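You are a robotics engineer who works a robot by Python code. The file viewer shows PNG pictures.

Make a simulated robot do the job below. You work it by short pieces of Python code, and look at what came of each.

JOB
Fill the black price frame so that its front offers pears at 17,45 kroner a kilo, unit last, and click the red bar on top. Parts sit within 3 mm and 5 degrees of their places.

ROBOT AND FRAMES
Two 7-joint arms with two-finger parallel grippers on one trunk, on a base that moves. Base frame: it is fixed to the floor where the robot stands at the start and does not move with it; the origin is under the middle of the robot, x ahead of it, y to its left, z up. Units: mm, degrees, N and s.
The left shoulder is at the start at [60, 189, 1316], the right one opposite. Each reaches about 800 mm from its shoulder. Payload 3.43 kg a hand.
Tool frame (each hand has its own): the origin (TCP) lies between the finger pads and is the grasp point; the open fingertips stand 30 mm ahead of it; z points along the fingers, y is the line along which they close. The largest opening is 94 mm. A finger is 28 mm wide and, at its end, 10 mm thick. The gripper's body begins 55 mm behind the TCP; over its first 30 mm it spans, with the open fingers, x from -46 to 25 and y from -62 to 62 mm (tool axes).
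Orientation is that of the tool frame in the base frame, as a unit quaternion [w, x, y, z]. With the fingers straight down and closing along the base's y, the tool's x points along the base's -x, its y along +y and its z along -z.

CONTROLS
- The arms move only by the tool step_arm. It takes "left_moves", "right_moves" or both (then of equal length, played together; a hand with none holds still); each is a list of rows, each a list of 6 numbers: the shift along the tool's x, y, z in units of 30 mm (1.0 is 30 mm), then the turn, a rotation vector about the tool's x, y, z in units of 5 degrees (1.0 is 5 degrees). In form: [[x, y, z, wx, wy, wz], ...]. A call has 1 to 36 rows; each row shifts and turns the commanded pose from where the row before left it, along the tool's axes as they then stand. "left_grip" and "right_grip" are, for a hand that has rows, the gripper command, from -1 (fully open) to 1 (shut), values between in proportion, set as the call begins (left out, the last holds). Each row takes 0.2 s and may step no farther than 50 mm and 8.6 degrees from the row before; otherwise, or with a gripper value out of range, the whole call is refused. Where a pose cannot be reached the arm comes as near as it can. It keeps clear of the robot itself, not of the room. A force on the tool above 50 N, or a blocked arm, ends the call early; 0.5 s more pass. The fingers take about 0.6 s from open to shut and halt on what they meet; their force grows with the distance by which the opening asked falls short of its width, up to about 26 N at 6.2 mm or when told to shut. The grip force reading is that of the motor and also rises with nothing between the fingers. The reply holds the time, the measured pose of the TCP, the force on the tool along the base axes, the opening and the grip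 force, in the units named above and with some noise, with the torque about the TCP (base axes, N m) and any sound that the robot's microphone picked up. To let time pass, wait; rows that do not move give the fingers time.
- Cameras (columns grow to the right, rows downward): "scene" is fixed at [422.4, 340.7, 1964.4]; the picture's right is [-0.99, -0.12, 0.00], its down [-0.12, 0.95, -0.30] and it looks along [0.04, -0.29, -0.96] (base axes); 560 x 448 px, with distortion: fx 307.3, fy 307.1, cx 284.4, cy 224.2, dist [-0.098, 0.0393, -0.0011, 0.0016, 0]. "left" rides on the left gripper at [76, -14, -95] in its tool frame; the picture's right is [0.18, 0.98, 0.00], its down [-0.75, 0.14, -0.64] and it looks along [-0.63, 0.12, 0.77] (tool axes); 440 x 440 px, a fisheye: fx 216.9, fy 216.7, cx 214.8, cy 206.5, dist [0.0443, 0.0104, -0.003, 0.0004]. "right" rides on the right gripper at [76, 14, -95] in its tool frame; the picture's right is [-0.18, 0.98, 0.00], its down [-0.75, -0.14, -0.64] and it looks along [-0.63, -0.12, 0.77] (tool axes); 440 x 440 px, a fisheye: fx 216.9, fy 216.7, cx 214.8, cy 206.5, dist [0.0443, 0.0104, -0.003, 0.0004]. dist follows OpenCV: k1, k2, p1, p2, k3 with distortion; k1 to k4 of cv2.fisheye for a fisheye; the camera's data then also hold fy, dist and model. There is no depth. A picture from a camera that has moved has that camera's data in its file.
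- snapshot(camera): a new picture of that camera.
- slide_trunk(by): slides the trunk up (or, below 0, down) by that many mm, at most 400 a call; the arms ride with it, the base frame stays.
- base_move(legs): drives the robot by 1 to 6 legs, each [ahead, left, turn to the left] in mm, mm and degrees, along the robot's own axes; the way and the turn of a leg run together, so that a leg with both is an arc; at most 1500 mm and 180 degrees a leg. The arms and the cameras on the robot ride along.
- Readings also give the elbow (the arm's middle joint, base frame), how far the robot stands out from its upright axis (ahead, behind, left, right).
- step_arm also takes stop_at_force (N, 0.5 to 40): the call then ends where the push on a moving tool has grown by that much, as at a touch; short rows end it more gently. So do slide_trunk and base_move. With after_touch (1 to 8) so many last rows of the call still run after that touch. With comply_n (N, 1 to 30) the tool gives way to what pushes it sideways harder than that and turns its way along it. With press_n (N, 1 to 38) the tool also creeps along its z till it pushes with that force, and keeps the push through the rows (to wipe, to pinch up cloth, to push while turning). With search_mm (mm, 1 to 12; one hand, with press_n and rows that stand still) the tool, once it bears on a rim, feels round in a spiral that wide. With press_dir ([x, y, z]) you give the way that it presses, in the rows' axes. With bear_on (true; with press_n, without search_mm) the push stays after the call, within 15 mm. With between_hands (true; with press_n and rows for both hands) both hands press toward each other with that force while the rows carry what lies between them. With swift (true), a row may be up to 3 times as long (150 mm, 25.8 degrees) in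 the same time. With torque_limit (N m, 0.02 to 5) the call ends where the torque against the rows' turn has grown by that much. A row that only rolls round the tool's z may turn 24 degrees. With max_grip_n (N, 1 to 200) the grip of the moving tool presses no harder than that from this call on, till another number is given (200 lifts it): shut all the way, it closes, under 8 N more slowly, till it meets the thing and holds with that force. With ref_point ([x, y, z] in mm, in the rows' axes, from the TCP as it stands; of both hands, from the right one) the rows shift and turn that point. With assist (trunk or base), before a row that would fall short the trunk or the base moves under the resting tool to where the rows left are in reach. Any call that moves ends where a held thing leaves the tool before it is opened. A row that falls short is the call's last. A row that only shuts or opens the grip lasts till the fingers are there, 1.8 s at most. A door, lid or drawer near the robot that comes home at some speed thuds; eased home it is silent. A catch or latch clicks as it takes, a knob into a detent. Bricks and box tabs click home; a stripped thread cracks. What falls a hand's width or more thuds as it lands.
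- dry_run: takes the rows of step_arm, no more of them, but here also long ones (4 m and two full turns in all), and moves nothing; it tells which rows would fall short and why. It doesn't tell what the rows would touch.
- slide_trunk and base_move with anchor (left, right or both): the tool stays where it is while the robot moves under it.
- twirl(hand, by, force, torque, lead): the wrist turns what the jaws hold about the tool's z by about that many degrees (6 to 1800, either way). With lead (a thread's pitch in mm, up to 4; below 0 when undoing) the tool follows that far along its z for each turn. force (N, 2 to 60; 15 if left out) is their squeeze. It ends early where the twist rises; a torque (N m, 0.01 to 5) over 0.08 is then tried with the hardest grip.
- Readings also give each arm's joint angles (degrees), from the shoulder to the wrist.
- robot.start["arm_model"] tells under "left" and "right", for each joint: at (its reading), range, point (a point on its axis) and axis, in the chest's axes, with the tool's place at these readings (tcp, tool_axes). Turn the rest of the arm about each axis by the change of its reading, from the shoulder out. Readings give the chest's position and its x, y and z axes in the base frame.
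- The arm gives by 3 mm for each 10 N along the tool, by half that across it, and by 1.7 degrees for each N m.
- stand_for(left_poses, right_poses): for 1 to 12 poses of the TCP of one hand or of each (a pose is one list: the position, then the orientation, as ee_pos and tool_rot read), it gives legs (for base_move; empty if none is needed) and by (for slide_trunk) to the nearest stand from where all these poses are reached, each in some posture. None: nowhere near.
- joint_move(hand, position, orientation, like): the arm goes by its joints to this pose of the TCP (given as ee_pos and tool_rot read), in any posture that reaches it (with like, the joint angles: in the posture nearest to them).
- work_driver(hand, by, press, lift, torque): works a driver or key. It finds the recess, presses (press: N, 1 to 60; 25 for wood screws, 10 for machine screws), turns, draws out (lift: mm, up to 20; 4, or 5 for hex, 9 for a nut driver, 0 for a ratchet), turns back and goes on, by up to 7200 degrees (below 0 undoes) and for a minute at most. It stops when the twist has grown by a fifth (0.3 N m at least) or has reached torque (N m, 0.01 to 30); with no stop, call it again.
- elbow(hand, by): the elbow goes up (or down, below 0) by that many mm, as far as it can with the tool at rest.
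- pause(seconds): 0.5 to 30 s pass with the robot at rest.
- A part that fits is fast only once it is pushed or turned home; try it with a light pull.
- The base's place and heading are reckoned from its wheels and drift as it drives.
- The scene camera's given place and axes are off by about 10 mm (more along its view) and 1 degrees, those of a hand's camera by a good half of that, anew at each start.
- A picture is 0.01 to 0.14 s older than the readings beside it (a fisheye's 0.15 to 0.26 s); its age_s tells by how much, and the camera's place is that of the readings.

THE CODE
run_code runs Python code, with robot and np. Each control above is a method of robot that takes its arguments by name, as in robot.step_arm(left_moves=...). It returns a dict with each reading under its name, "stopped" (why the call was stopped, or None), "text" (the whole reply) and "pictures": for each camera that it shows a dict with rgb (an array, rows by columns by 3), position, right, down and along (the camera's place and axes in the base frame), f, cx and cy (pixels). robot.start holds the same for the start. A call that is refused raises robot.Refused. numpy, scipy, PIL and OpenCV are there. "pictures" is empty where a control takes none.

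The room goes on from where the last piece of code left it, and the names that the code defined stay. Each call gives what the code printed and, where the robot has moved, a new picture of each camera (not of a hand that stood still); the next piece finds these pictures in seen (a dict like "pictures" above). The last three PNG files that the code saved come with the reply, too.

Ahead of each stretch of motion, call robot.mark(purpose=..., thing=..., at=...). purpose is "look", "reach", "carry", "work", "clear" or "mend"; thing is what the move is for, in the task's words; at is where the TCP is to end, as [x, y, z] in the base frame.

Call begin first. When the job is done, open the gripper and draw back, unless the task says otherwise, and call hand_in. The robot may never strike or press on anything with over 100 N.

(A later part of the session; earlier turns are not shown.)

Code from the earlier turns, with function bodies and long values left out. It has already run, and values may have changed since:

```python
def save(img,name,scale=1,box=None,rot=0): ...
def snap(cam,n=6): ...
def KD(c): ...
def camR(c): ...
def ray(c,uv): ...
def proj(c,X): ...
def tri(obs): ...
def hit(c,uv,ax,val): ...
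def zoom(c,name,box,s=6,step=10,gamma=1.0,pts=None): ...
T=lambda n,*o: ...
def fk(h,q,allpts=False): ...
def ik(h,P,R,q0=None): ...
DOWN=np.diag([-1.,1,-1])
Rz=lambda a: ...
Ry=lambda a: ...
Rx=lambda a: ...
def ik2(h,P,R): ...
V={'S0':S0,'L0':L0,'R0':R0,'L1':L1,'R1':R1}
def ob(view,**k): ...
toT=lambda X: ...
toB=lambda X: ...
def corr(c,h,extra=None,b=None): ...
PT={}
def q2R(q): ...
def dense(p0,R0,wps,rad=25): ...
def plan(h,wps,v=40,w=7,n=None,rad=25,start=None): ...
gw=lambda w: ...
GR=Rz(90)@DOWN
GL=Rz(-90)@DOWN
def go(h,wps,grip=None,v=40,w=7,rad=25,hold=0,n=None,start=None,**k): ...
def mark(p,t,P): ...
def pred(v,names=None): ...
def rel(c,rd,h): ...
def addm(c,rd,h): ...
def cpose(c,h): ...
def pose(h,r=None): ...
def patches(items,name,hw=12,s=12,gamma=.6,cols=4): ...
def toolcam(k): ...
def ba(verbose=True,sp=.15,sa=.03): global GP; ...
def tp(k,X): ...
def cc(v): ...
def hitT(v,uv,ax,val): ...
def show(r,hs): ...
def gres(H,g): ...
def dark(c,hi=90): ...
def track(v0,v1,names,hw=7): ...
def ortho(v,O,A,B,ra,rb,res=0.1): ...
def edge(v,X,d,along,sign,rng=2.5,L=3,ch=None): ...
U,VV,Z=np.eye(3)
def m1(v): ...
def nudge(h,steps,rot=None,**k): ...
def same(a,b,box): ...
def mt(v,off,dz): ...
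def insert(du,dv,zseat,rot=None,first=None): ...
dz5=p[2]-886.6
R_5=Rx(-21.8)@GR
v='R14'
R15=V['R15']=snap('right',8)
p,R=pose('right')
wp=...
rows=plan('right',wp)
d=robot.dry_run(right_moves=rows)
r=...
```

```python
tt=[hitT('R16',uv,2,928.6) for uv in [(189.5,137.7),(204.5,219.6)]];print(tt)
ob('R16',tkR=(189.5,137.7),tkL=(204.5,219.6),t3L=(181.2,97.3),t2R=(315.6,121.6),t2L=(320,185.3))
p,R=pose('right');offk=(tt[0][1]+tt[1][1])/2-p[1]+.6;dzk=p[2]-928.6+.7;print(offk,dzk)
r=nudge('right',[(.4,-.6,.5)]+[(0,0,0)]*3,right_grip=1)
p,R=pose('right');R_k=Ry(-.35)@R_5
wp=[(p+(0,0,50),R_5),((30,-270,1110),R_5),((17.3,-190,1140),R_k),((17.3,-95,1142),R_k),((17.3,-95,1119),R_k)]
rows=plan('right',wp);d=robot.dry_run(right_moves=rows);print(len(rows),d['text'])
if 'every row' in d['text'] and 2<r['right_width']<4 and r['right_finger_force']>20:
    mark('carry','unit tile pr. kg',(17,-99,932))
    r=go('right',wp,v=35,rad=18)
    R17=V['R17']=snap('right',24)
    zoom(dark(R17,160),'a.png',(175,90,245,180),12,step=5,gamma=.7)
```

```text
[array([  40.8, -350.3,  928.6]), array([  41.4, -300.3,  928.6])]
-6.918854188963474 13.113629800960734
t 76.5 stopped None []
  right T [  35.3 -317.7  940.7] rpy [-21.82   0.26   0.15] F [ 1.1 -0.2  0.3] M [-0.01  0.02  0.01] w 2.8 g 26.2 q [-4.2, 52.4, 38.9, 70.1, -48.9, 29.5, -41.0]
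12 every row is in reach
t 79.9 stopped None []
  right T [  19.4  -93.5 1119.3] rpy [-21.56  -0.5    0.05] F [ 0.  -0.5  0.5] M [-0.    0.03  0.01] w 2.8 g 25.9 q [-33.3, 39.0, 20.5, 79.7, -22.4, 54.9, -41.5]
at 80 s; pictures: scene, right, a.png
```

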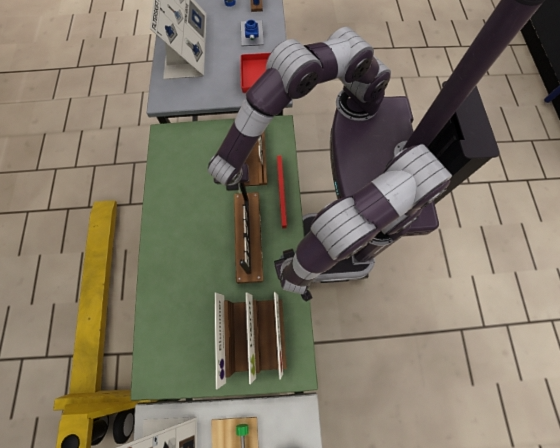

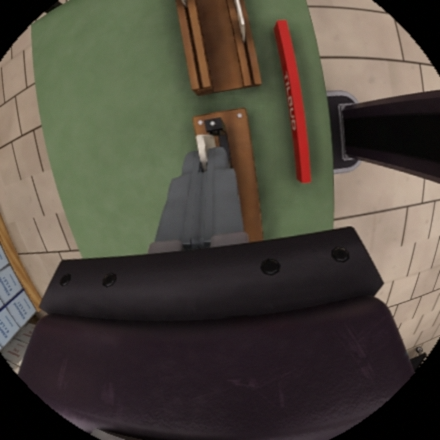

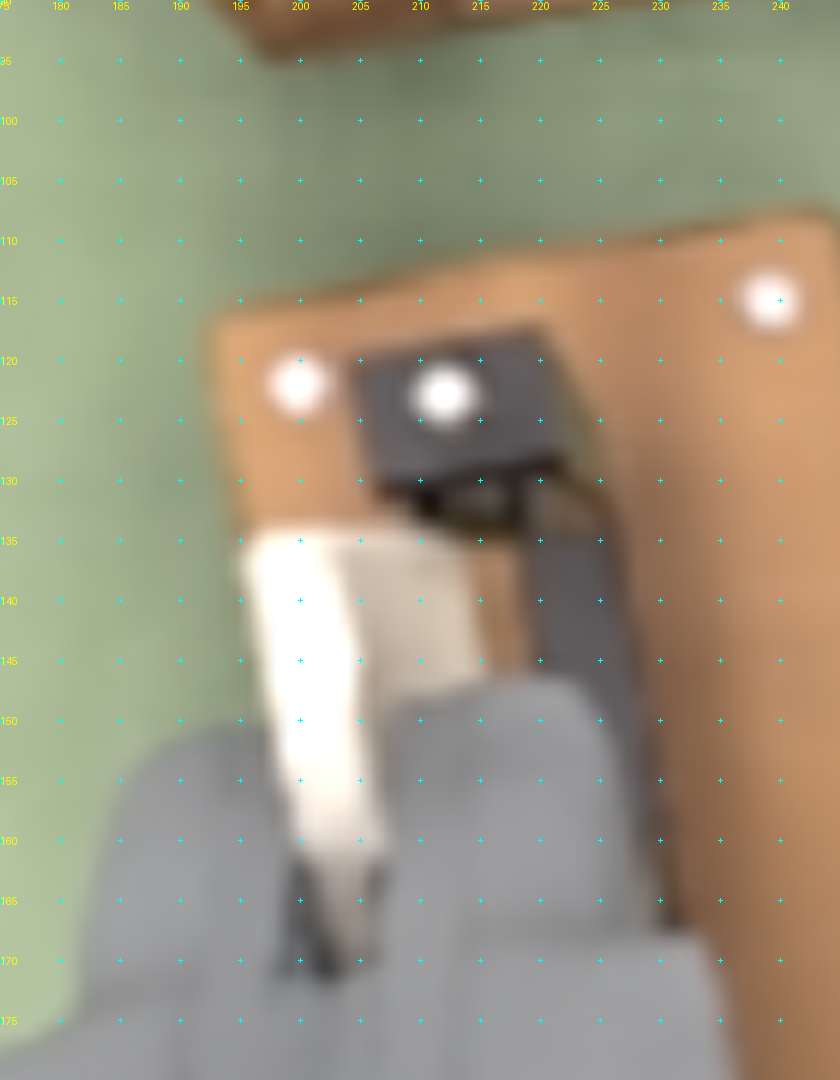

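```python
def mk(v):
    p,R=cpose(V[v],'right');zb=p[2]-80-dzk;zt=zb+80;vn=p[1]+offk-26;print(p,zb,vn,toT(cc(v)['position']))
    print('tile top back',[(d,edge(v,(p[0]+2,vn+d,zt),U,VV,-1,ch=(0,0,1),L=1)) for d in (2,4,6)],'top front',[(d,edge(v,(p[0]-2,vn+d,zt),U,VV,1,ch=(0,0,1),L=1,rng=1.5)) for d in (3,5)])
    print('tile bottom front',[(d,edge(v,(p[0]-2,vn+d,zb),U,VV,1,ch=(0,0,1),L=1)) for d in (5,7,9)])
    print('tile near edge',[(z,edge(v,(p[0]-2,vn,zb+z),VV,Z,1,ch=(0,0,1),L=2)) for z in (10,25,45,65,78)])
    print('rail front',[(v_,edge(v,(10,v_,836),U,VV,1,ch=(-1,0,1))) for v_ in (-120,-110,-100)])
v='R17';mk(v)
print([hitT(v,uv,2,1018) for uv in [(203.8,119.7),(220.2,116.7),(222,127.6),(206,130.5)]],hitT(v,(212,122.9),2,1027))
print('post',edge(v,(26,-136,1018),U,VV,1,L=2,ch=(1,0,0)),edge(v,(18,-131,1018),VV,U,-1,L=3),edge(v,(18,-141,1018),VV,U,-1,L=3,ch=(1,0,0)))
print('screws',hitT(v,(199.8,122),2,824.2),hitT(v,(239.2,115),2,824.2))
```

```text
[  19.40456978  -93.48746165 1119.34491022] 1026.2312804160333 -126.40631584343915 [   1.63142691 -122.71033622 1230.43767877]
tile top back [(2, (21.55, 78)), (4, (21.55, 75)), (6, (21.65, 89))] top front [(3, (17.45, 58)), (5, (17.35, 68))]
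tile bottom front [(5, (17.8, 30)), (7, (17.9, 30)), (9, (17.75, 27))]
tile near edge [(10, (-126.26, 25)), (25, (-126.96, 36)), (45, (-126.86, 37)), (65, (-126.81, 43)), (78, (-126.71, 55))]
rail front [(-120, (9.9, 6)), (-110, (9.6, 6)), (-100, (9.65, 5))]
[array([  24.9, -143. , 1018. ]), array([   9., -143., 1018.]), array([   9.1, -132.3, 1018. ]), array([  24.7, -132.2, 1018. ])] [  17.1 -137.8 1027. ]
post (25.25, 27) (-132.35, 14) (-142.95, 32)
screws [  54.2 -158.6  824.2] [ -18.8 -158.9  824.2]
at 80 s; pictures: none, as the robot has not moved
```

```python
r=nudge('right',[(-2,-3,-1),(-.9,-1.5,-2),(0,0,-3),(0,0,-4),(0,0,-5),(0,0,-10)]+[(0,0,-19)]*4,rot=(-.2,0,0),stop_at_force=5)
R18=V['R18']=snap('right',24)
zoom(dark(R18,160),'a.png',(175,90,245,180),12,step=5,gamma=.7);mk('R18')
```

```text
t 83.9 stopped stopped in row 9 (right hand): the force on the tool changed by as much as was asked; the commanded pose now lies on the row's line, as far along as the tool got ["stopped in row 9 (right hand): the force on the tool changed by as much as was asked; the commanded pose now lies on the row's line, as far along as the tool got"]
  right T [  15.7  -97.6 1051.5] rpy [-21.42  -0.53  -0.  ] F [ 0.7  3.1 -0.7] M [ 0.11 -0.04  0.01] w 2.8 g 25.9 q [-33.0, 46.0, 23.8, 77.3, -25.0, 47.4, -37.7]
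[  15.72571688  -97.60617044 1051.53899063] 958.4253608285005 -130.52502463027028 [  -2.12311863 -127.08337452 1162.55240307]
tile top back [(2, (17.78, 95)), (4, (17.83, 85)), (6, (17.93, 91))] top front [(3, (13.73, 78)), (5, (13.83, 73))]
tile bottom front [(5, (14.18, 20)), (7, (14.38, 22)), (9, (14.18, 19))]
tile near edge [(10, (-132.13, 14)), (25, (-131.83, 15)), (45, (-131.08, 10)), (65, (-130.88, 54)), (78, (-130.83, 72))]
rail front [(-120, (8.55, 6)), (-110, (8.55, 7)), (-100, (8.45, 7))]
at 84 s; pictures: scene, right, a.png
```

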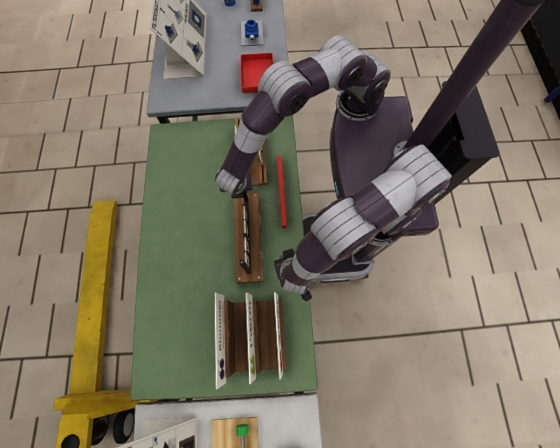

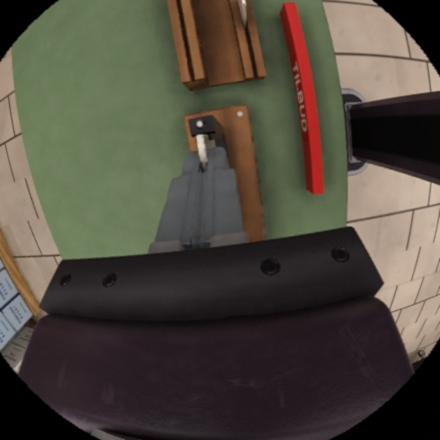

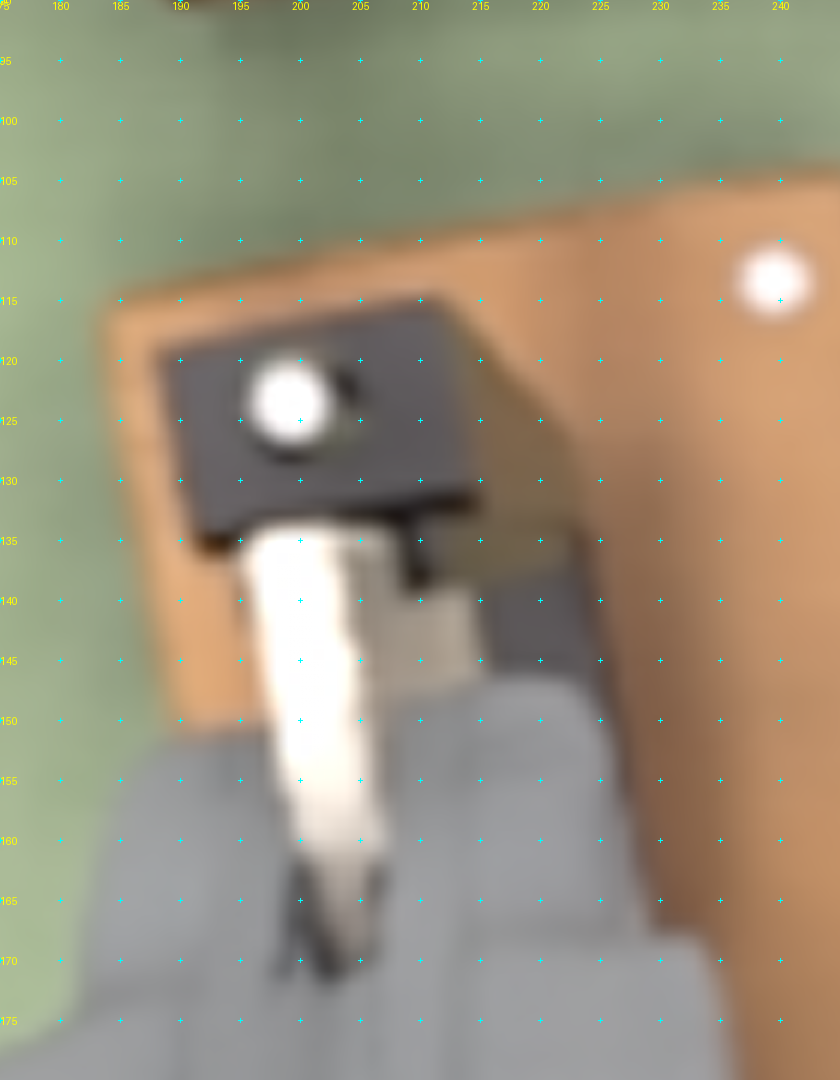

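```python
r=insert(0,0,917+dzk+1.5,rot=(-.4,0,0),first=[(.1,1.1,-2),(0,0,-17),(0,0,-17),(0,0,-2.5),(0,0,-2.5),(0,0,-3),(0,0,-4),(0,0,-8)])
R19=V['R19']=snap('right',8);zoom(dark(R19,160),'a.png',(130,60,260,220),6,gamma=.7)
```

```text
t 87.3 stopped stopped in row 8 (right hand): the force on the tool changed by as much as was asked; the commanded pose now lies on the row's line, as far along as the tool got ["stopped in row 8 (right hand): the force on the tool changed by as much as was asked; the commanded pose now lies on the row's line, as far along as the tool got"]
  right T [ 14.9 -97.2 999.2] rpy [-21.78  -0.43   0.06] F [-0.   2.1 -0.1] M [0.11 0.01 0.01] w 2.8 g 26.0 q [-33.1, 53.6, 24.8, 72.4, -26.8, 44.3, -35.2]
at 87 s; pictures: scene, right, b.png, a.png
```

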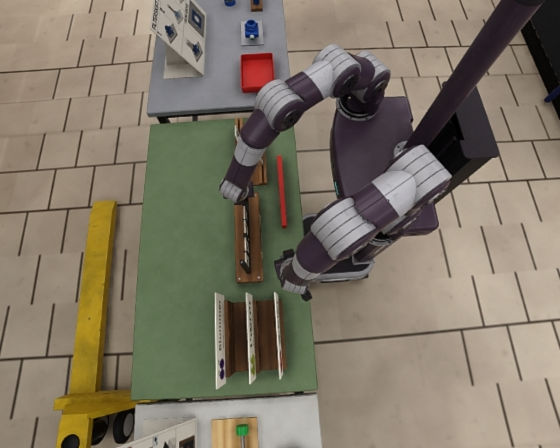

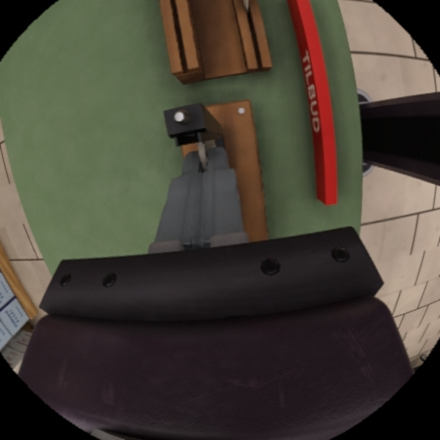

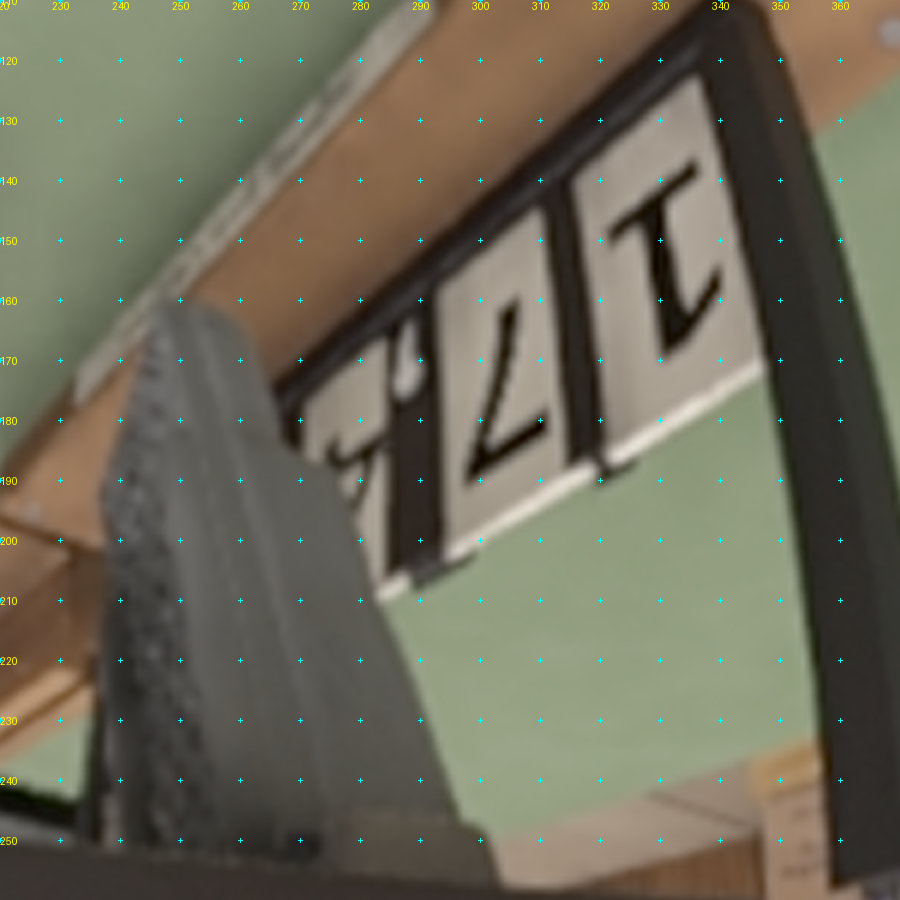

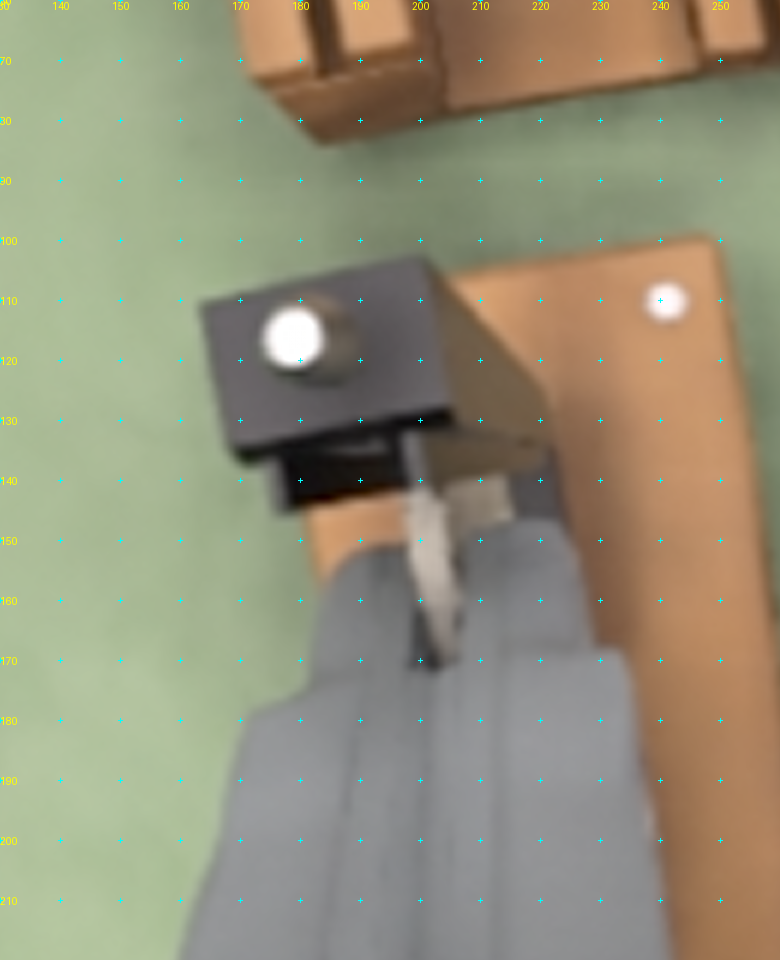

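```python
r=nudge('right',[(0,.7,-2)]+[(0,.12,-15)]*4+[(0,0,-3)]+[(0,0,-2)]*4,stop_at_force=6)
R19=V['R19']=snap('right',8);zoom(dark(R19,160),'a.png',(30,0,300,250),4,gamma=.7)
```

```text
t 91.5 stopped stopped in row 10 (right hand): the force on the tool changed by as much as was asked; the commanded pose now lies on the row's line, as far along as the tool got ["stopped in row 10 (right hand): the force on the tool changed by as much as was asked; the commanded pose now lies on the row's line, as far along as the tool got"]
  right T [ 15.9 -99.1 931.7] rpy [-22.    -0.39  -0.  ] F [ 0.2  0.9 -0.6] M [ 0.08 -0.02  0.01] w 2.8 g 26.3 q [-33.2, 65.4, 24.5, 64.0, -28.4, 41.7, -32.9]
at 92 s; pictures: scene, right, a.png
```

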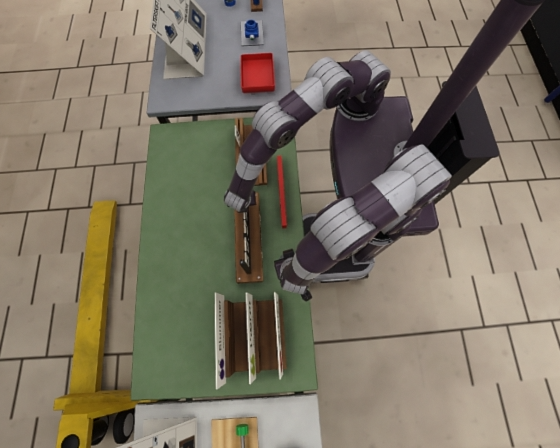

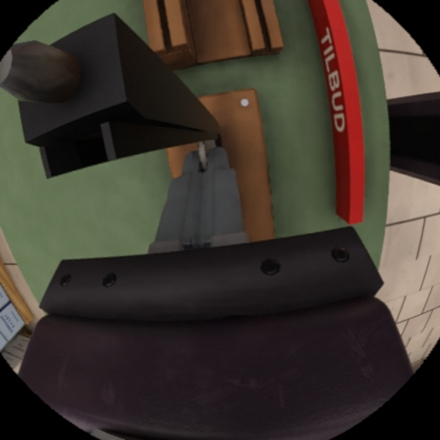

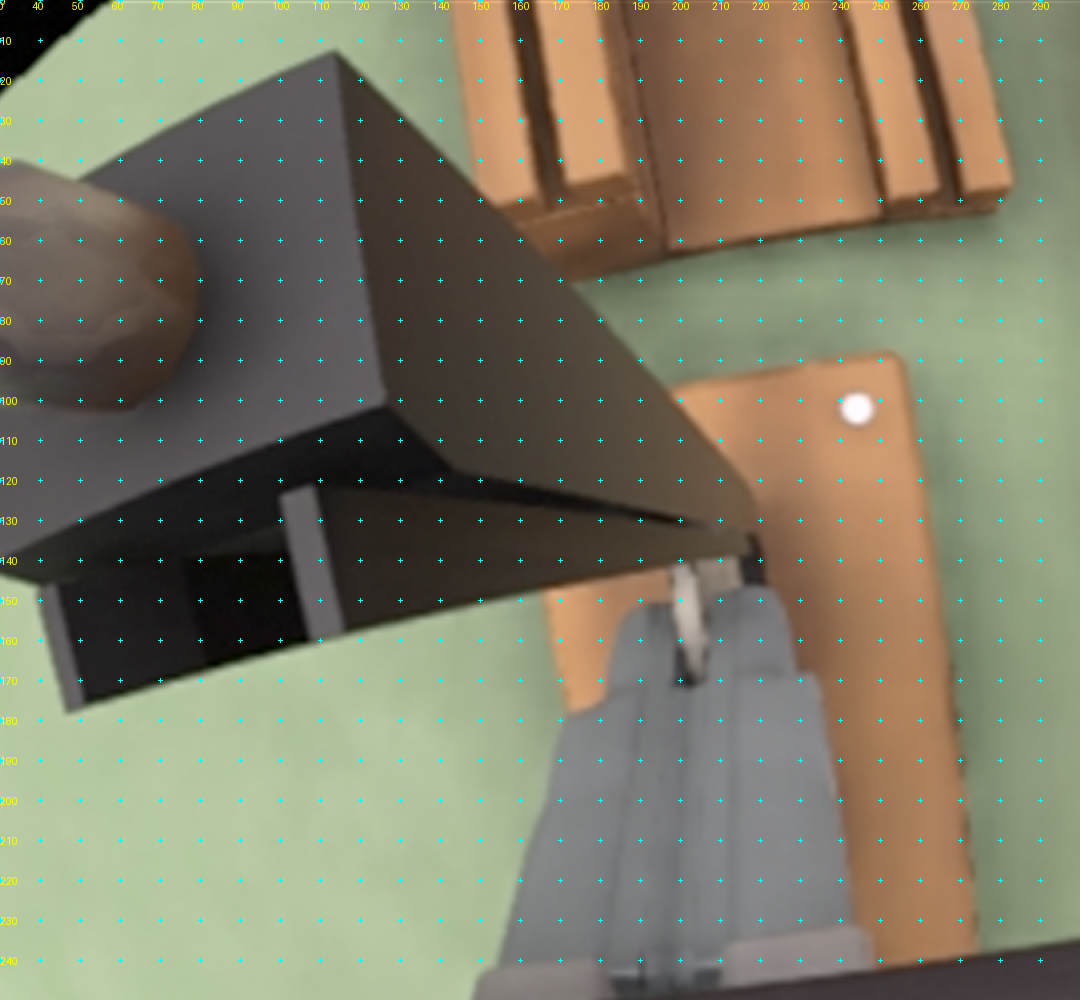

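```python
mark('clear','unit tile pr. kg',(-105,-185,1065))
r=robot.step_arm(right_moves=[[0]*6],right_grip=gw(36));show(r,['right'])
p,R=pose('right');R_c=Rx(22)@GL
pr=[(p-50*R[:,2],R),((-75,-90,1035),Rx(-16)@GR),((-105,-185,1065),Rx(-5)@GR)]
pl=[((-120,270,1030),Rx(-5)@Rz(-84)@DOWN),((-25,362,1042),Rx(18)@GL),((8.5,368,1025),R_c),((8.5,368,972),R_c)]
n=max(len(plan('right',pr,v=35)),len(plan('left',pl,v=35)));rr=plan('right',pr,n=n);rl=plan('left',pl,n=n)
d=robot.dry_run(left_moves=rl,right_moves=rr);print(n,d['text'])
if 'every row' in d['text']:
    mark('reach','pears name card',pl[-1][0])
    r=robot.step_arm(left_moves=rl,right_moves=rr);show(r,['right','left'])
    R20=V['R20']=snap('right',12);L20=V['L20']=snap('left',12)
    pp=pred('L20',['peL','peR','apL','plL']);print(pp)
    zoom(L20,'a.png',(100,0,340,250),5,gamma=.8,pts=pp.values())
    zoom(R20,'b.png',(60,130,200,270),8,gamma=.6)
```

```text
t 92.0 stopped None []
  right T [ 15.7 -99.2 931.1] rpy [-21.94  -0.35   0.08] F [ 0.2 -0.3 -1.1] M [ 0.03 -0.01  0.03] w 36.2 g 0.1 q [-33.1, 65.3, 24.6, 64.1, -28.4, 41.7, -33.0]
12 every row is in reach
t 95.4 stopped None []
  right T [-105.6 -182.7 1065.5] rpy [-5.53 -0.13 -0.13] F [-0.4  0.7  0.5] M [0.01 0.01 0.  ] w 36.2 g 0.0 q [-22.3, 17.8, 37.8, 114.6, -23.9, 12.8, -44.2]
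  left T [  9.  366.4 972.3] rpy [21.93 -0.11  0.11] F [ 0.4 -0.3  0.4] M [ 0.02 -0.02  0.  ] w 36.4 g 0.1 q [26.0, 38.3, 62.1, 48.9, -45.5, 28.1, -75.5]
{'peL': array([263.6, -25.5]), 'peR': array([195.3, 331. ]), 'apL': array([144.2,  -4. ]), 'plL': array([430.1,  -2. ])}
at 95 s; pictures: scene, right, left, a.png, b.png
```

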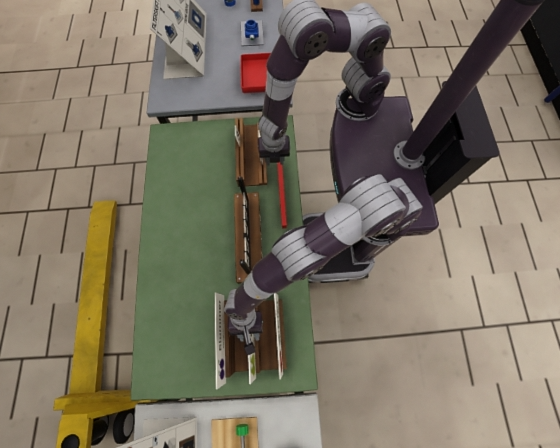

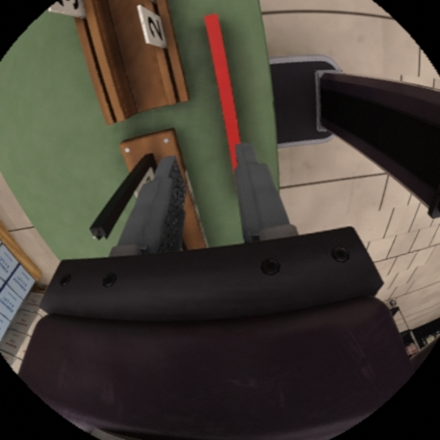

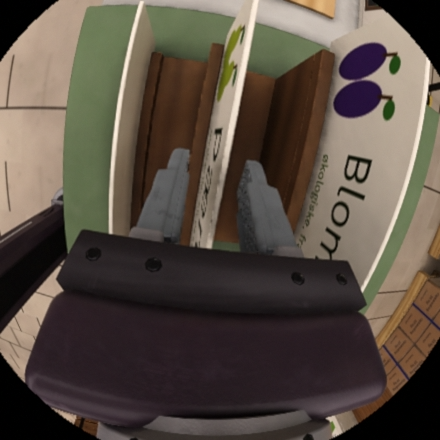

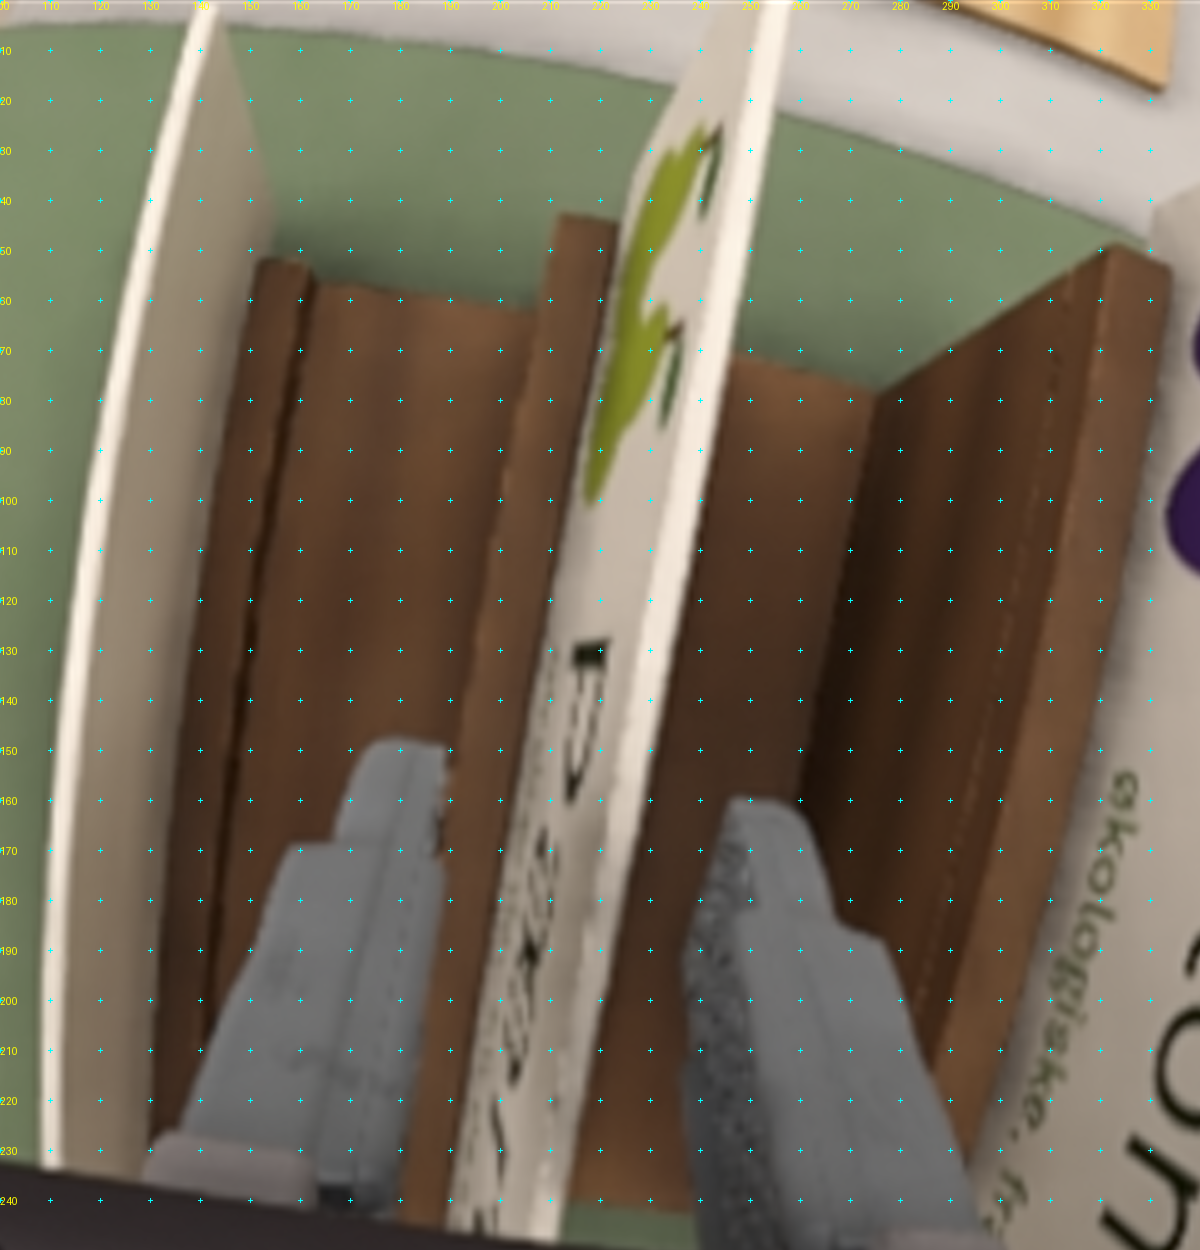

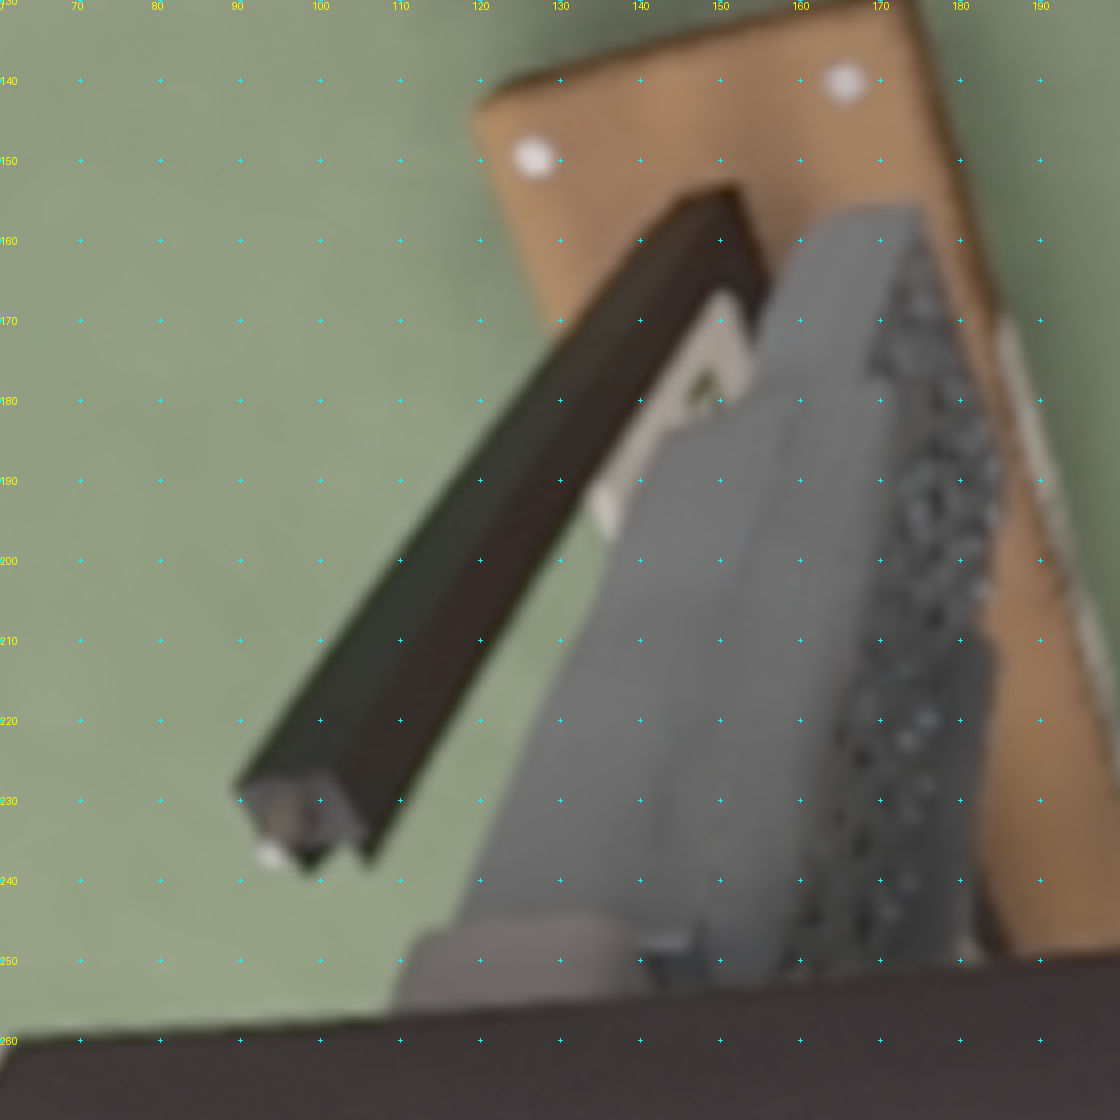

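```python
v='L20'
print('top back',[(y,edge(v,(16,y,958),U,VV,-1,ch=(0,0,1))) for y in (345,370,400,430,460)])
print('top front',[(y,edge(v,(12,y,958),U,VV,1,ch=(0,0,1))) for y in (400,430,460,490)])
print('rail inner',[(y,edge(v,(5.5,y,868),U,VV,1,ch=(0,0,1))) for y in (300,330,360,400,430)])
print('rail outer',[(y,edge(v,(-7,y,868),U,VV,1)) for y in (420,450,480)])
print('bottom corner',hitT(v,(226.3,35.5),2,858),hitT(v,(155.5,43),2,806),hitT(v,(330.5,41.5),2,910))
print(pred('R20',['sFR','pinR','bFR','bBR']))
```

```text
top back [(345, (14.7, 52)), (370, (14.7, 70)), (400, (14.95, 110)), (430, (15.0, 133)), (460, (15.05, 103))]
top front [(400, (11.2, 40)), (430, (11.1, 42)), (460, (11.3, 41)), (490, (11.25, 41))]
rail inner [(300, (3.15, 33)), (330, (3.0, 41)), (360, (3.25, 43)), (400, (3.25, 41)), (430, (3.5, 37))]
rail outer [(420, (-9.5, 10)), (450, (-9.5, 10)), (480, (-6.0, 0))]
bottom corner [  3.8 514.6 858. ] [-81.6 514.5 806. ] [ 95.5 516.  910. ]
{'sFR': array([165.7, 139.3]), 'pinR': array([ 93.8, 231.6]), 'bFR': array([216.7,  13.5]), 'bBR': array([202.7,  15. ])}
at 95 s; pictures: none, as the robot has not moved
```

```python
r=nudge('left',[(-2.6,0,0)]+[(0,0,0)]*3,left_grip=1)
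p,R=pose('left');offc=10.1;dzc=14.3
wp=[(p+(0,0,60),R_c),((9,352,1158),R_c),((17,200,1165),R_c),((17,7.3-offc,1165),R_c),((17,7.3-offc,1030+100+dzc),R_c)]
rows=plan('left',wp,v=35,rad=18);d=robot.dry_run(left_moves=rows);print(len(rows),d['text'])
if 'every row' in d['text'] and 2<r['left_width']<4 and r['left_finger_force']>20:
    mark('carry','pears name card',(17,-3,1031))
    r=go('left',wp,v=35,rad=18)
    R21=V['R21']=snap('right',20);L21=V['L21']=snap('left',20)
    zoom(dark(L21,200),'a.png',(190,0,280,160),8,gamma=.6)
    zoom(R21,'b.png',(70,210,130,270),14,step=5,gamma=.6)
```

```text
t 96.3 stopped None []
  left T [  7.9 365.5 973.3] rpy [21.85  0.01  0.1 ] F [-0.8 -0.1  1.1] M [0.14 0.02 0.04] w 3.3 g 26.0 q [26.1, 37.8, 62.5, 49.3, -45.7, 28.0, -75.4]
18 every row is in reach
t 100.9 stopped None []
  left T [  14.8   -2.1 1142.5] rpy [22.03  0.12 -0.03] F [-0.4 -0.1 -0.7] M [ 0.01  0.03 -0.02] w 3.3 g 26.4 q [-25.9, 22.0, 40.4, 75.4, -24.3, 54.9, -47.7]
at 101 s; pictures: scene, left, a.png, b.png
```

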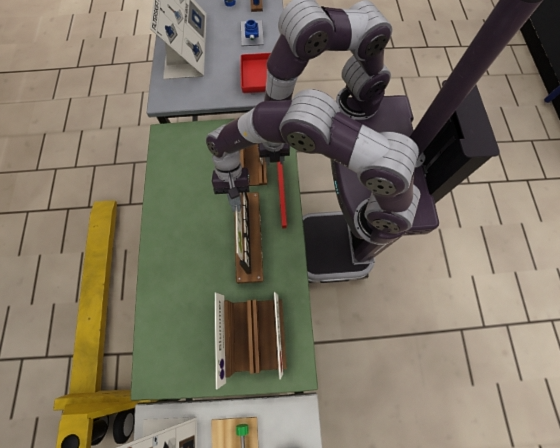

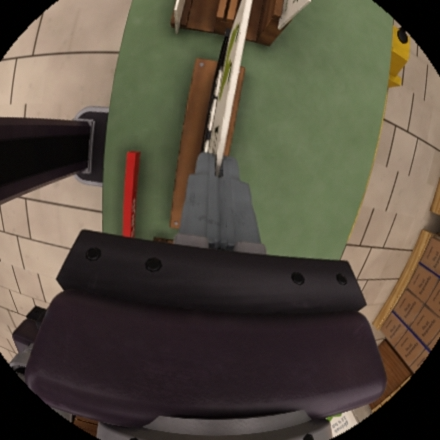

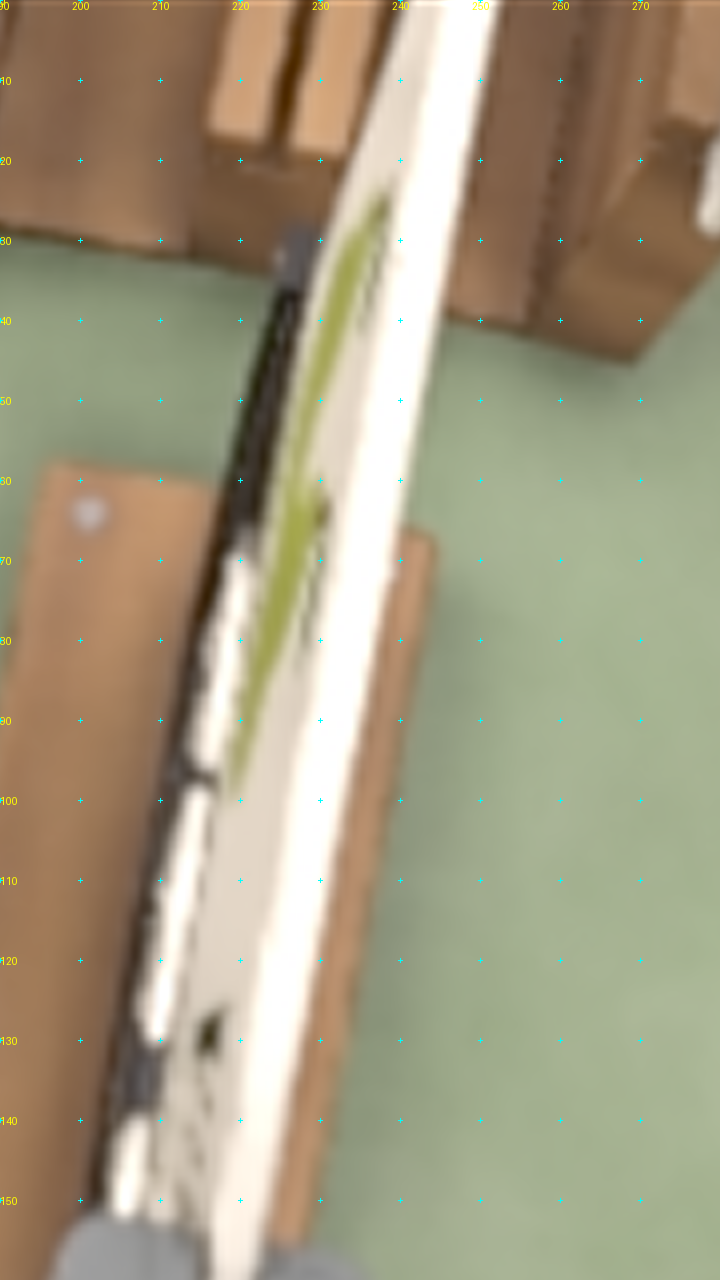

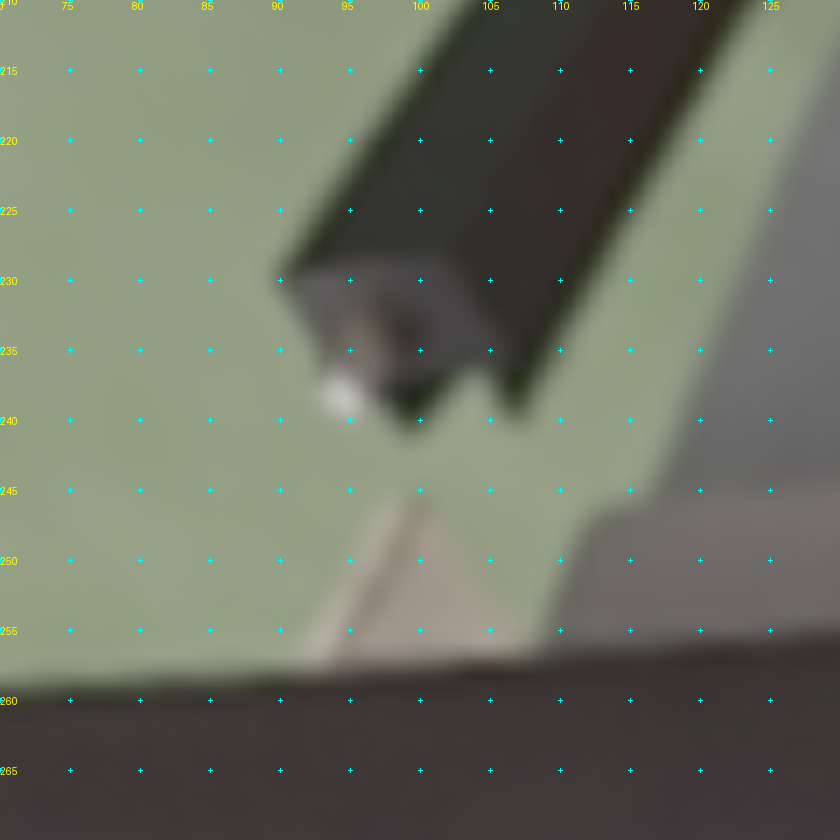

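```python
def mc(v):
    p,R=cpose(V[v],'left');zt=p[2]-dzc;zb=zt-100;vc=p[1]+offc;print(p.round(1),zb,toT(cc(v)['position']).round(1))
    print('top back',[(y,edge(v,(p[0]+2,vc+y,zt),U,VV,-1,ch=(0,0,1))) for y in (20,45,70,95,115)])
    print('top front',[(y,edge(v,(p[0]-2,vc+y,zt),U,VV,1,ch=(0,0,1),rng=1.5)) for y in (20,45,70,95,115)])
    print('bottom front',[(y,edge(v,(p[0]-2,vc+y,zb),U,VV,1,ch=(1,0,0))) for y in (38,105,115,125,135)])
    print('rail front',[(y,edge(v,(9,y,836),U,VV,1,ch=(-1,0,1))) for y in (10,50,70,100,130)])
    print('post front',[(z,edge(v,(9,152,z),U,Z,-1,ch=(1,0,0))) for z in (900,930,960,990)])
    print('tiles top front',[(y,edge(v,(15,y,917),U,VV,1,ch=(0,0,1))) for y in (15,60,80,110,130)])
    print('end line',[(z,edge(v,(p[0]-2,vc+139,zb+z),U,Z,1,ch=(0,0,1))) for z in (10,25,40,55)])
mc('L21')
print('screw',hitT('L21',(201,64.1),2,824.2))
print('R post',[hitT('R21',uv,2,1019) for uv in [(89.7,229.5),(102.2,228),(106,235)]],hitT('R21',(94.3,238.3),2,1028))
print('R card',[hitT('R21',uv,2,z) for uv in [(99.2,245)] for z in (1026,1029,1032)])
zoom(dark(L21,160),'a.png',(210,15,255,60),20,step=5,gamma=.7)
```

```text
[  14.8   -2.1 1142.5] 1028.196738588266 [   0.4   31.4 1261.2]
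top back [(20, (16.72, 80)), (45, (16.72, 104)), (70, (16.92, 99)), (95, (16.92, 121)), (115, (16.97, 131))]
top front [(20, (12.77, 34)), (45, (12.97, 47)), (70, (12.12, 68)), (95, (12.32, 90)), (115, (13.07, 47))]
bottom front [(38, (13.67, 15)), (105, (12.22, 49)), (115, (12.17, 50)), (125, (12.17, 57)), (135, (12.37, 70))]
rail front [(10, (7.5, 5)), (50, (7.4, 5)), (70, (7.4, 5)), (100, (7.6, 5)), (130, (7.95, 6))]
post front [(900, (8.35, 27)), (930, (8.0, 23)), (960, (7.9, 30)), (990, (7.9, 29))]
tiles top front [(15, (12.5, 50)), (60, (13.3, 38)), (80, (12.55, 43)), (110, (13.75, 39)), (130, (13.05, 42))]
end line [(10, (12.32, 47)), (25, (12.37, 56)), (40, (12.52, 79)), (55, (12.42, 78))]
screw [-20.1 175.7 824.2]
R post [array([  25.2, -141.4, 1019. ]), array([   9.3, -141.1, 1019. ]), array([   9.7, -132.1, 1019. ])] [  17.1 -136.8 1028. ]
R card [array([  18.5, -126.1, 1026. ]), array([  15.4, -128.7, 1029. ]), array([  12.3, -131.2, 1032. ])]
at 101 s; pictures: a.png
```

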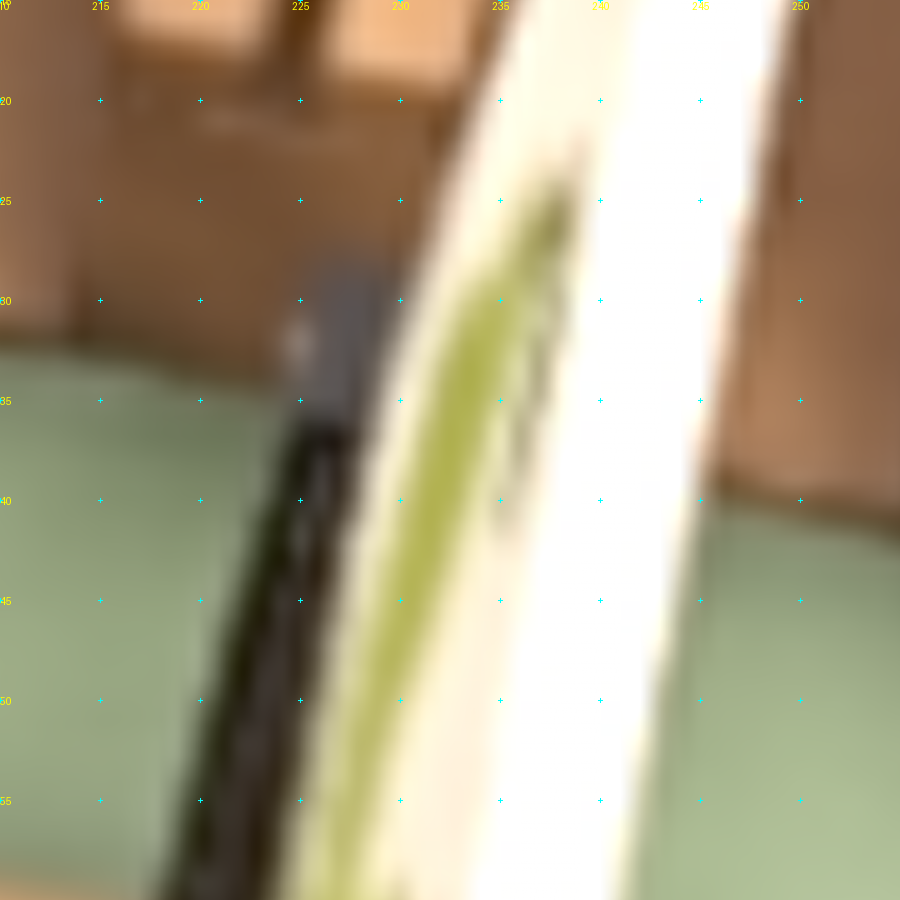

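```python
print('L post inner',edge('L21',(10,150,1019),VV,U,1,L=1),hitT('L21',(226,35.9),2,1019),'outer',hitT('L21',(227.5,27.8),2,1019))
print('card corner',hitT('L21',(228.3,35.8),2,1028.3))
print('d2 web',edge('L21',(15,42,917),VV,U,1,L=.7),edge('L21',(15,28,917),VV,U,-1,L=.7),'d1',edge('L21',(15,97,917),VV,U,1,L=.7),edge('L21',(15,93,917),VV,U,-1,L=.7))
zoom(L20,'a.png',(210,15,255,60),20,step=5,gamma=.7)
print('apple length',hitT('L20',(155.5,43),2,806), toT(PT['apR']),toT(PT['apL']))
```

```text
L post inner (150.35, 13) [   9.7  150.5 1019. ] outer [   9.6  161.1 1019. ]
card corner [  11.7  146.6 1028.3]
d2 web (44.15, 48) (28.5, 35) d1 (98.05, 39) (94.2, 43)
apple length [-81.6 514.5 806. ] [-75.37161544 240.23175585 905.52934918] [-75.52112279 520.65679215 905.56344868]
at 101 s; pictures: a.png
```

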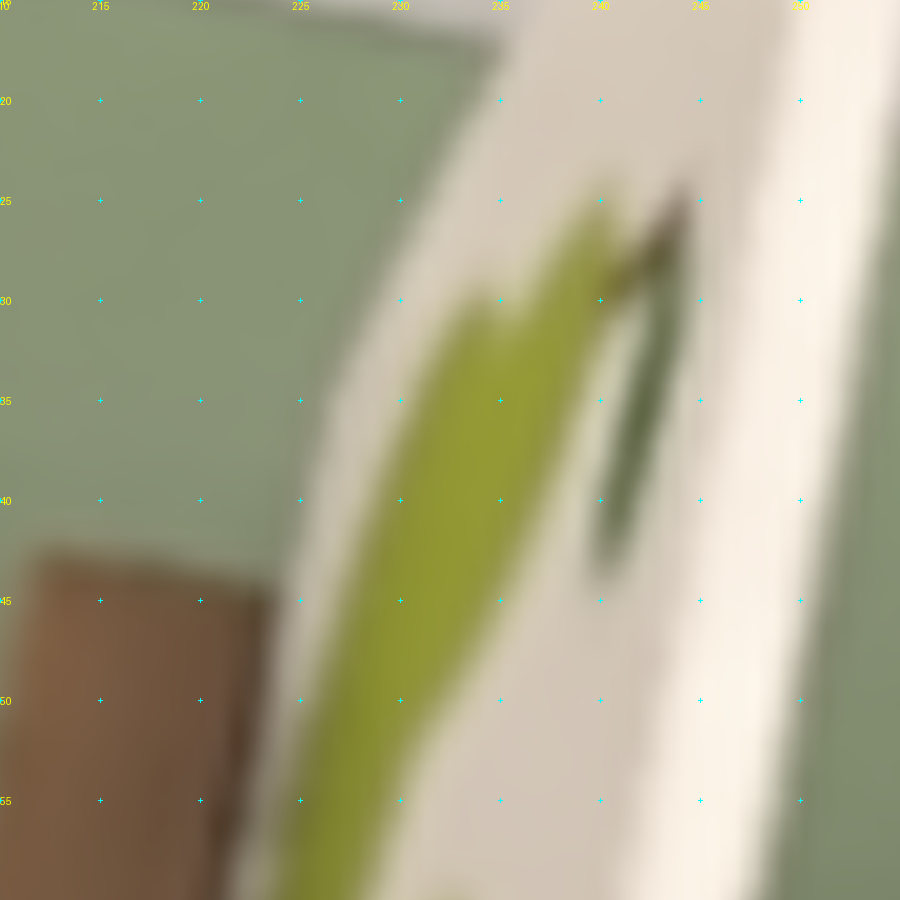

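```python
r=nudge('left',[(.9,-1.2,-1),(.4,-.6,-2),(0,0,-3),(0,0,-2.5),(0,0,-2.5),(0,0,-3),(0,0,-4),(0,0,-5),(0,0,-8)],stop_at_force=6)
R22=V['R22']=snap('right',12);L22=V['L22']=snap('left',12)
zoom(R22,'b.png',(70,200,135,270),12,step=5,gamma=.6);zoom(dark(L22,200),'a.png',(190,0,280,160),6,gamma=.6)
```

```text
t 103.2 stopped None []
  left T [  16.8   -4.4 1112. ] rpy [22.05  0.18  0.04] F [-0.5 -0.3  0.5] M [-0.01  0.08 -0.06] w 3.3 g 26.0 q [-26.1, 28.0, 38.2, 76.3, -25.7, 50.6, -45.1]
at 103 s; pictures: scene, left, b.png, a.png
```

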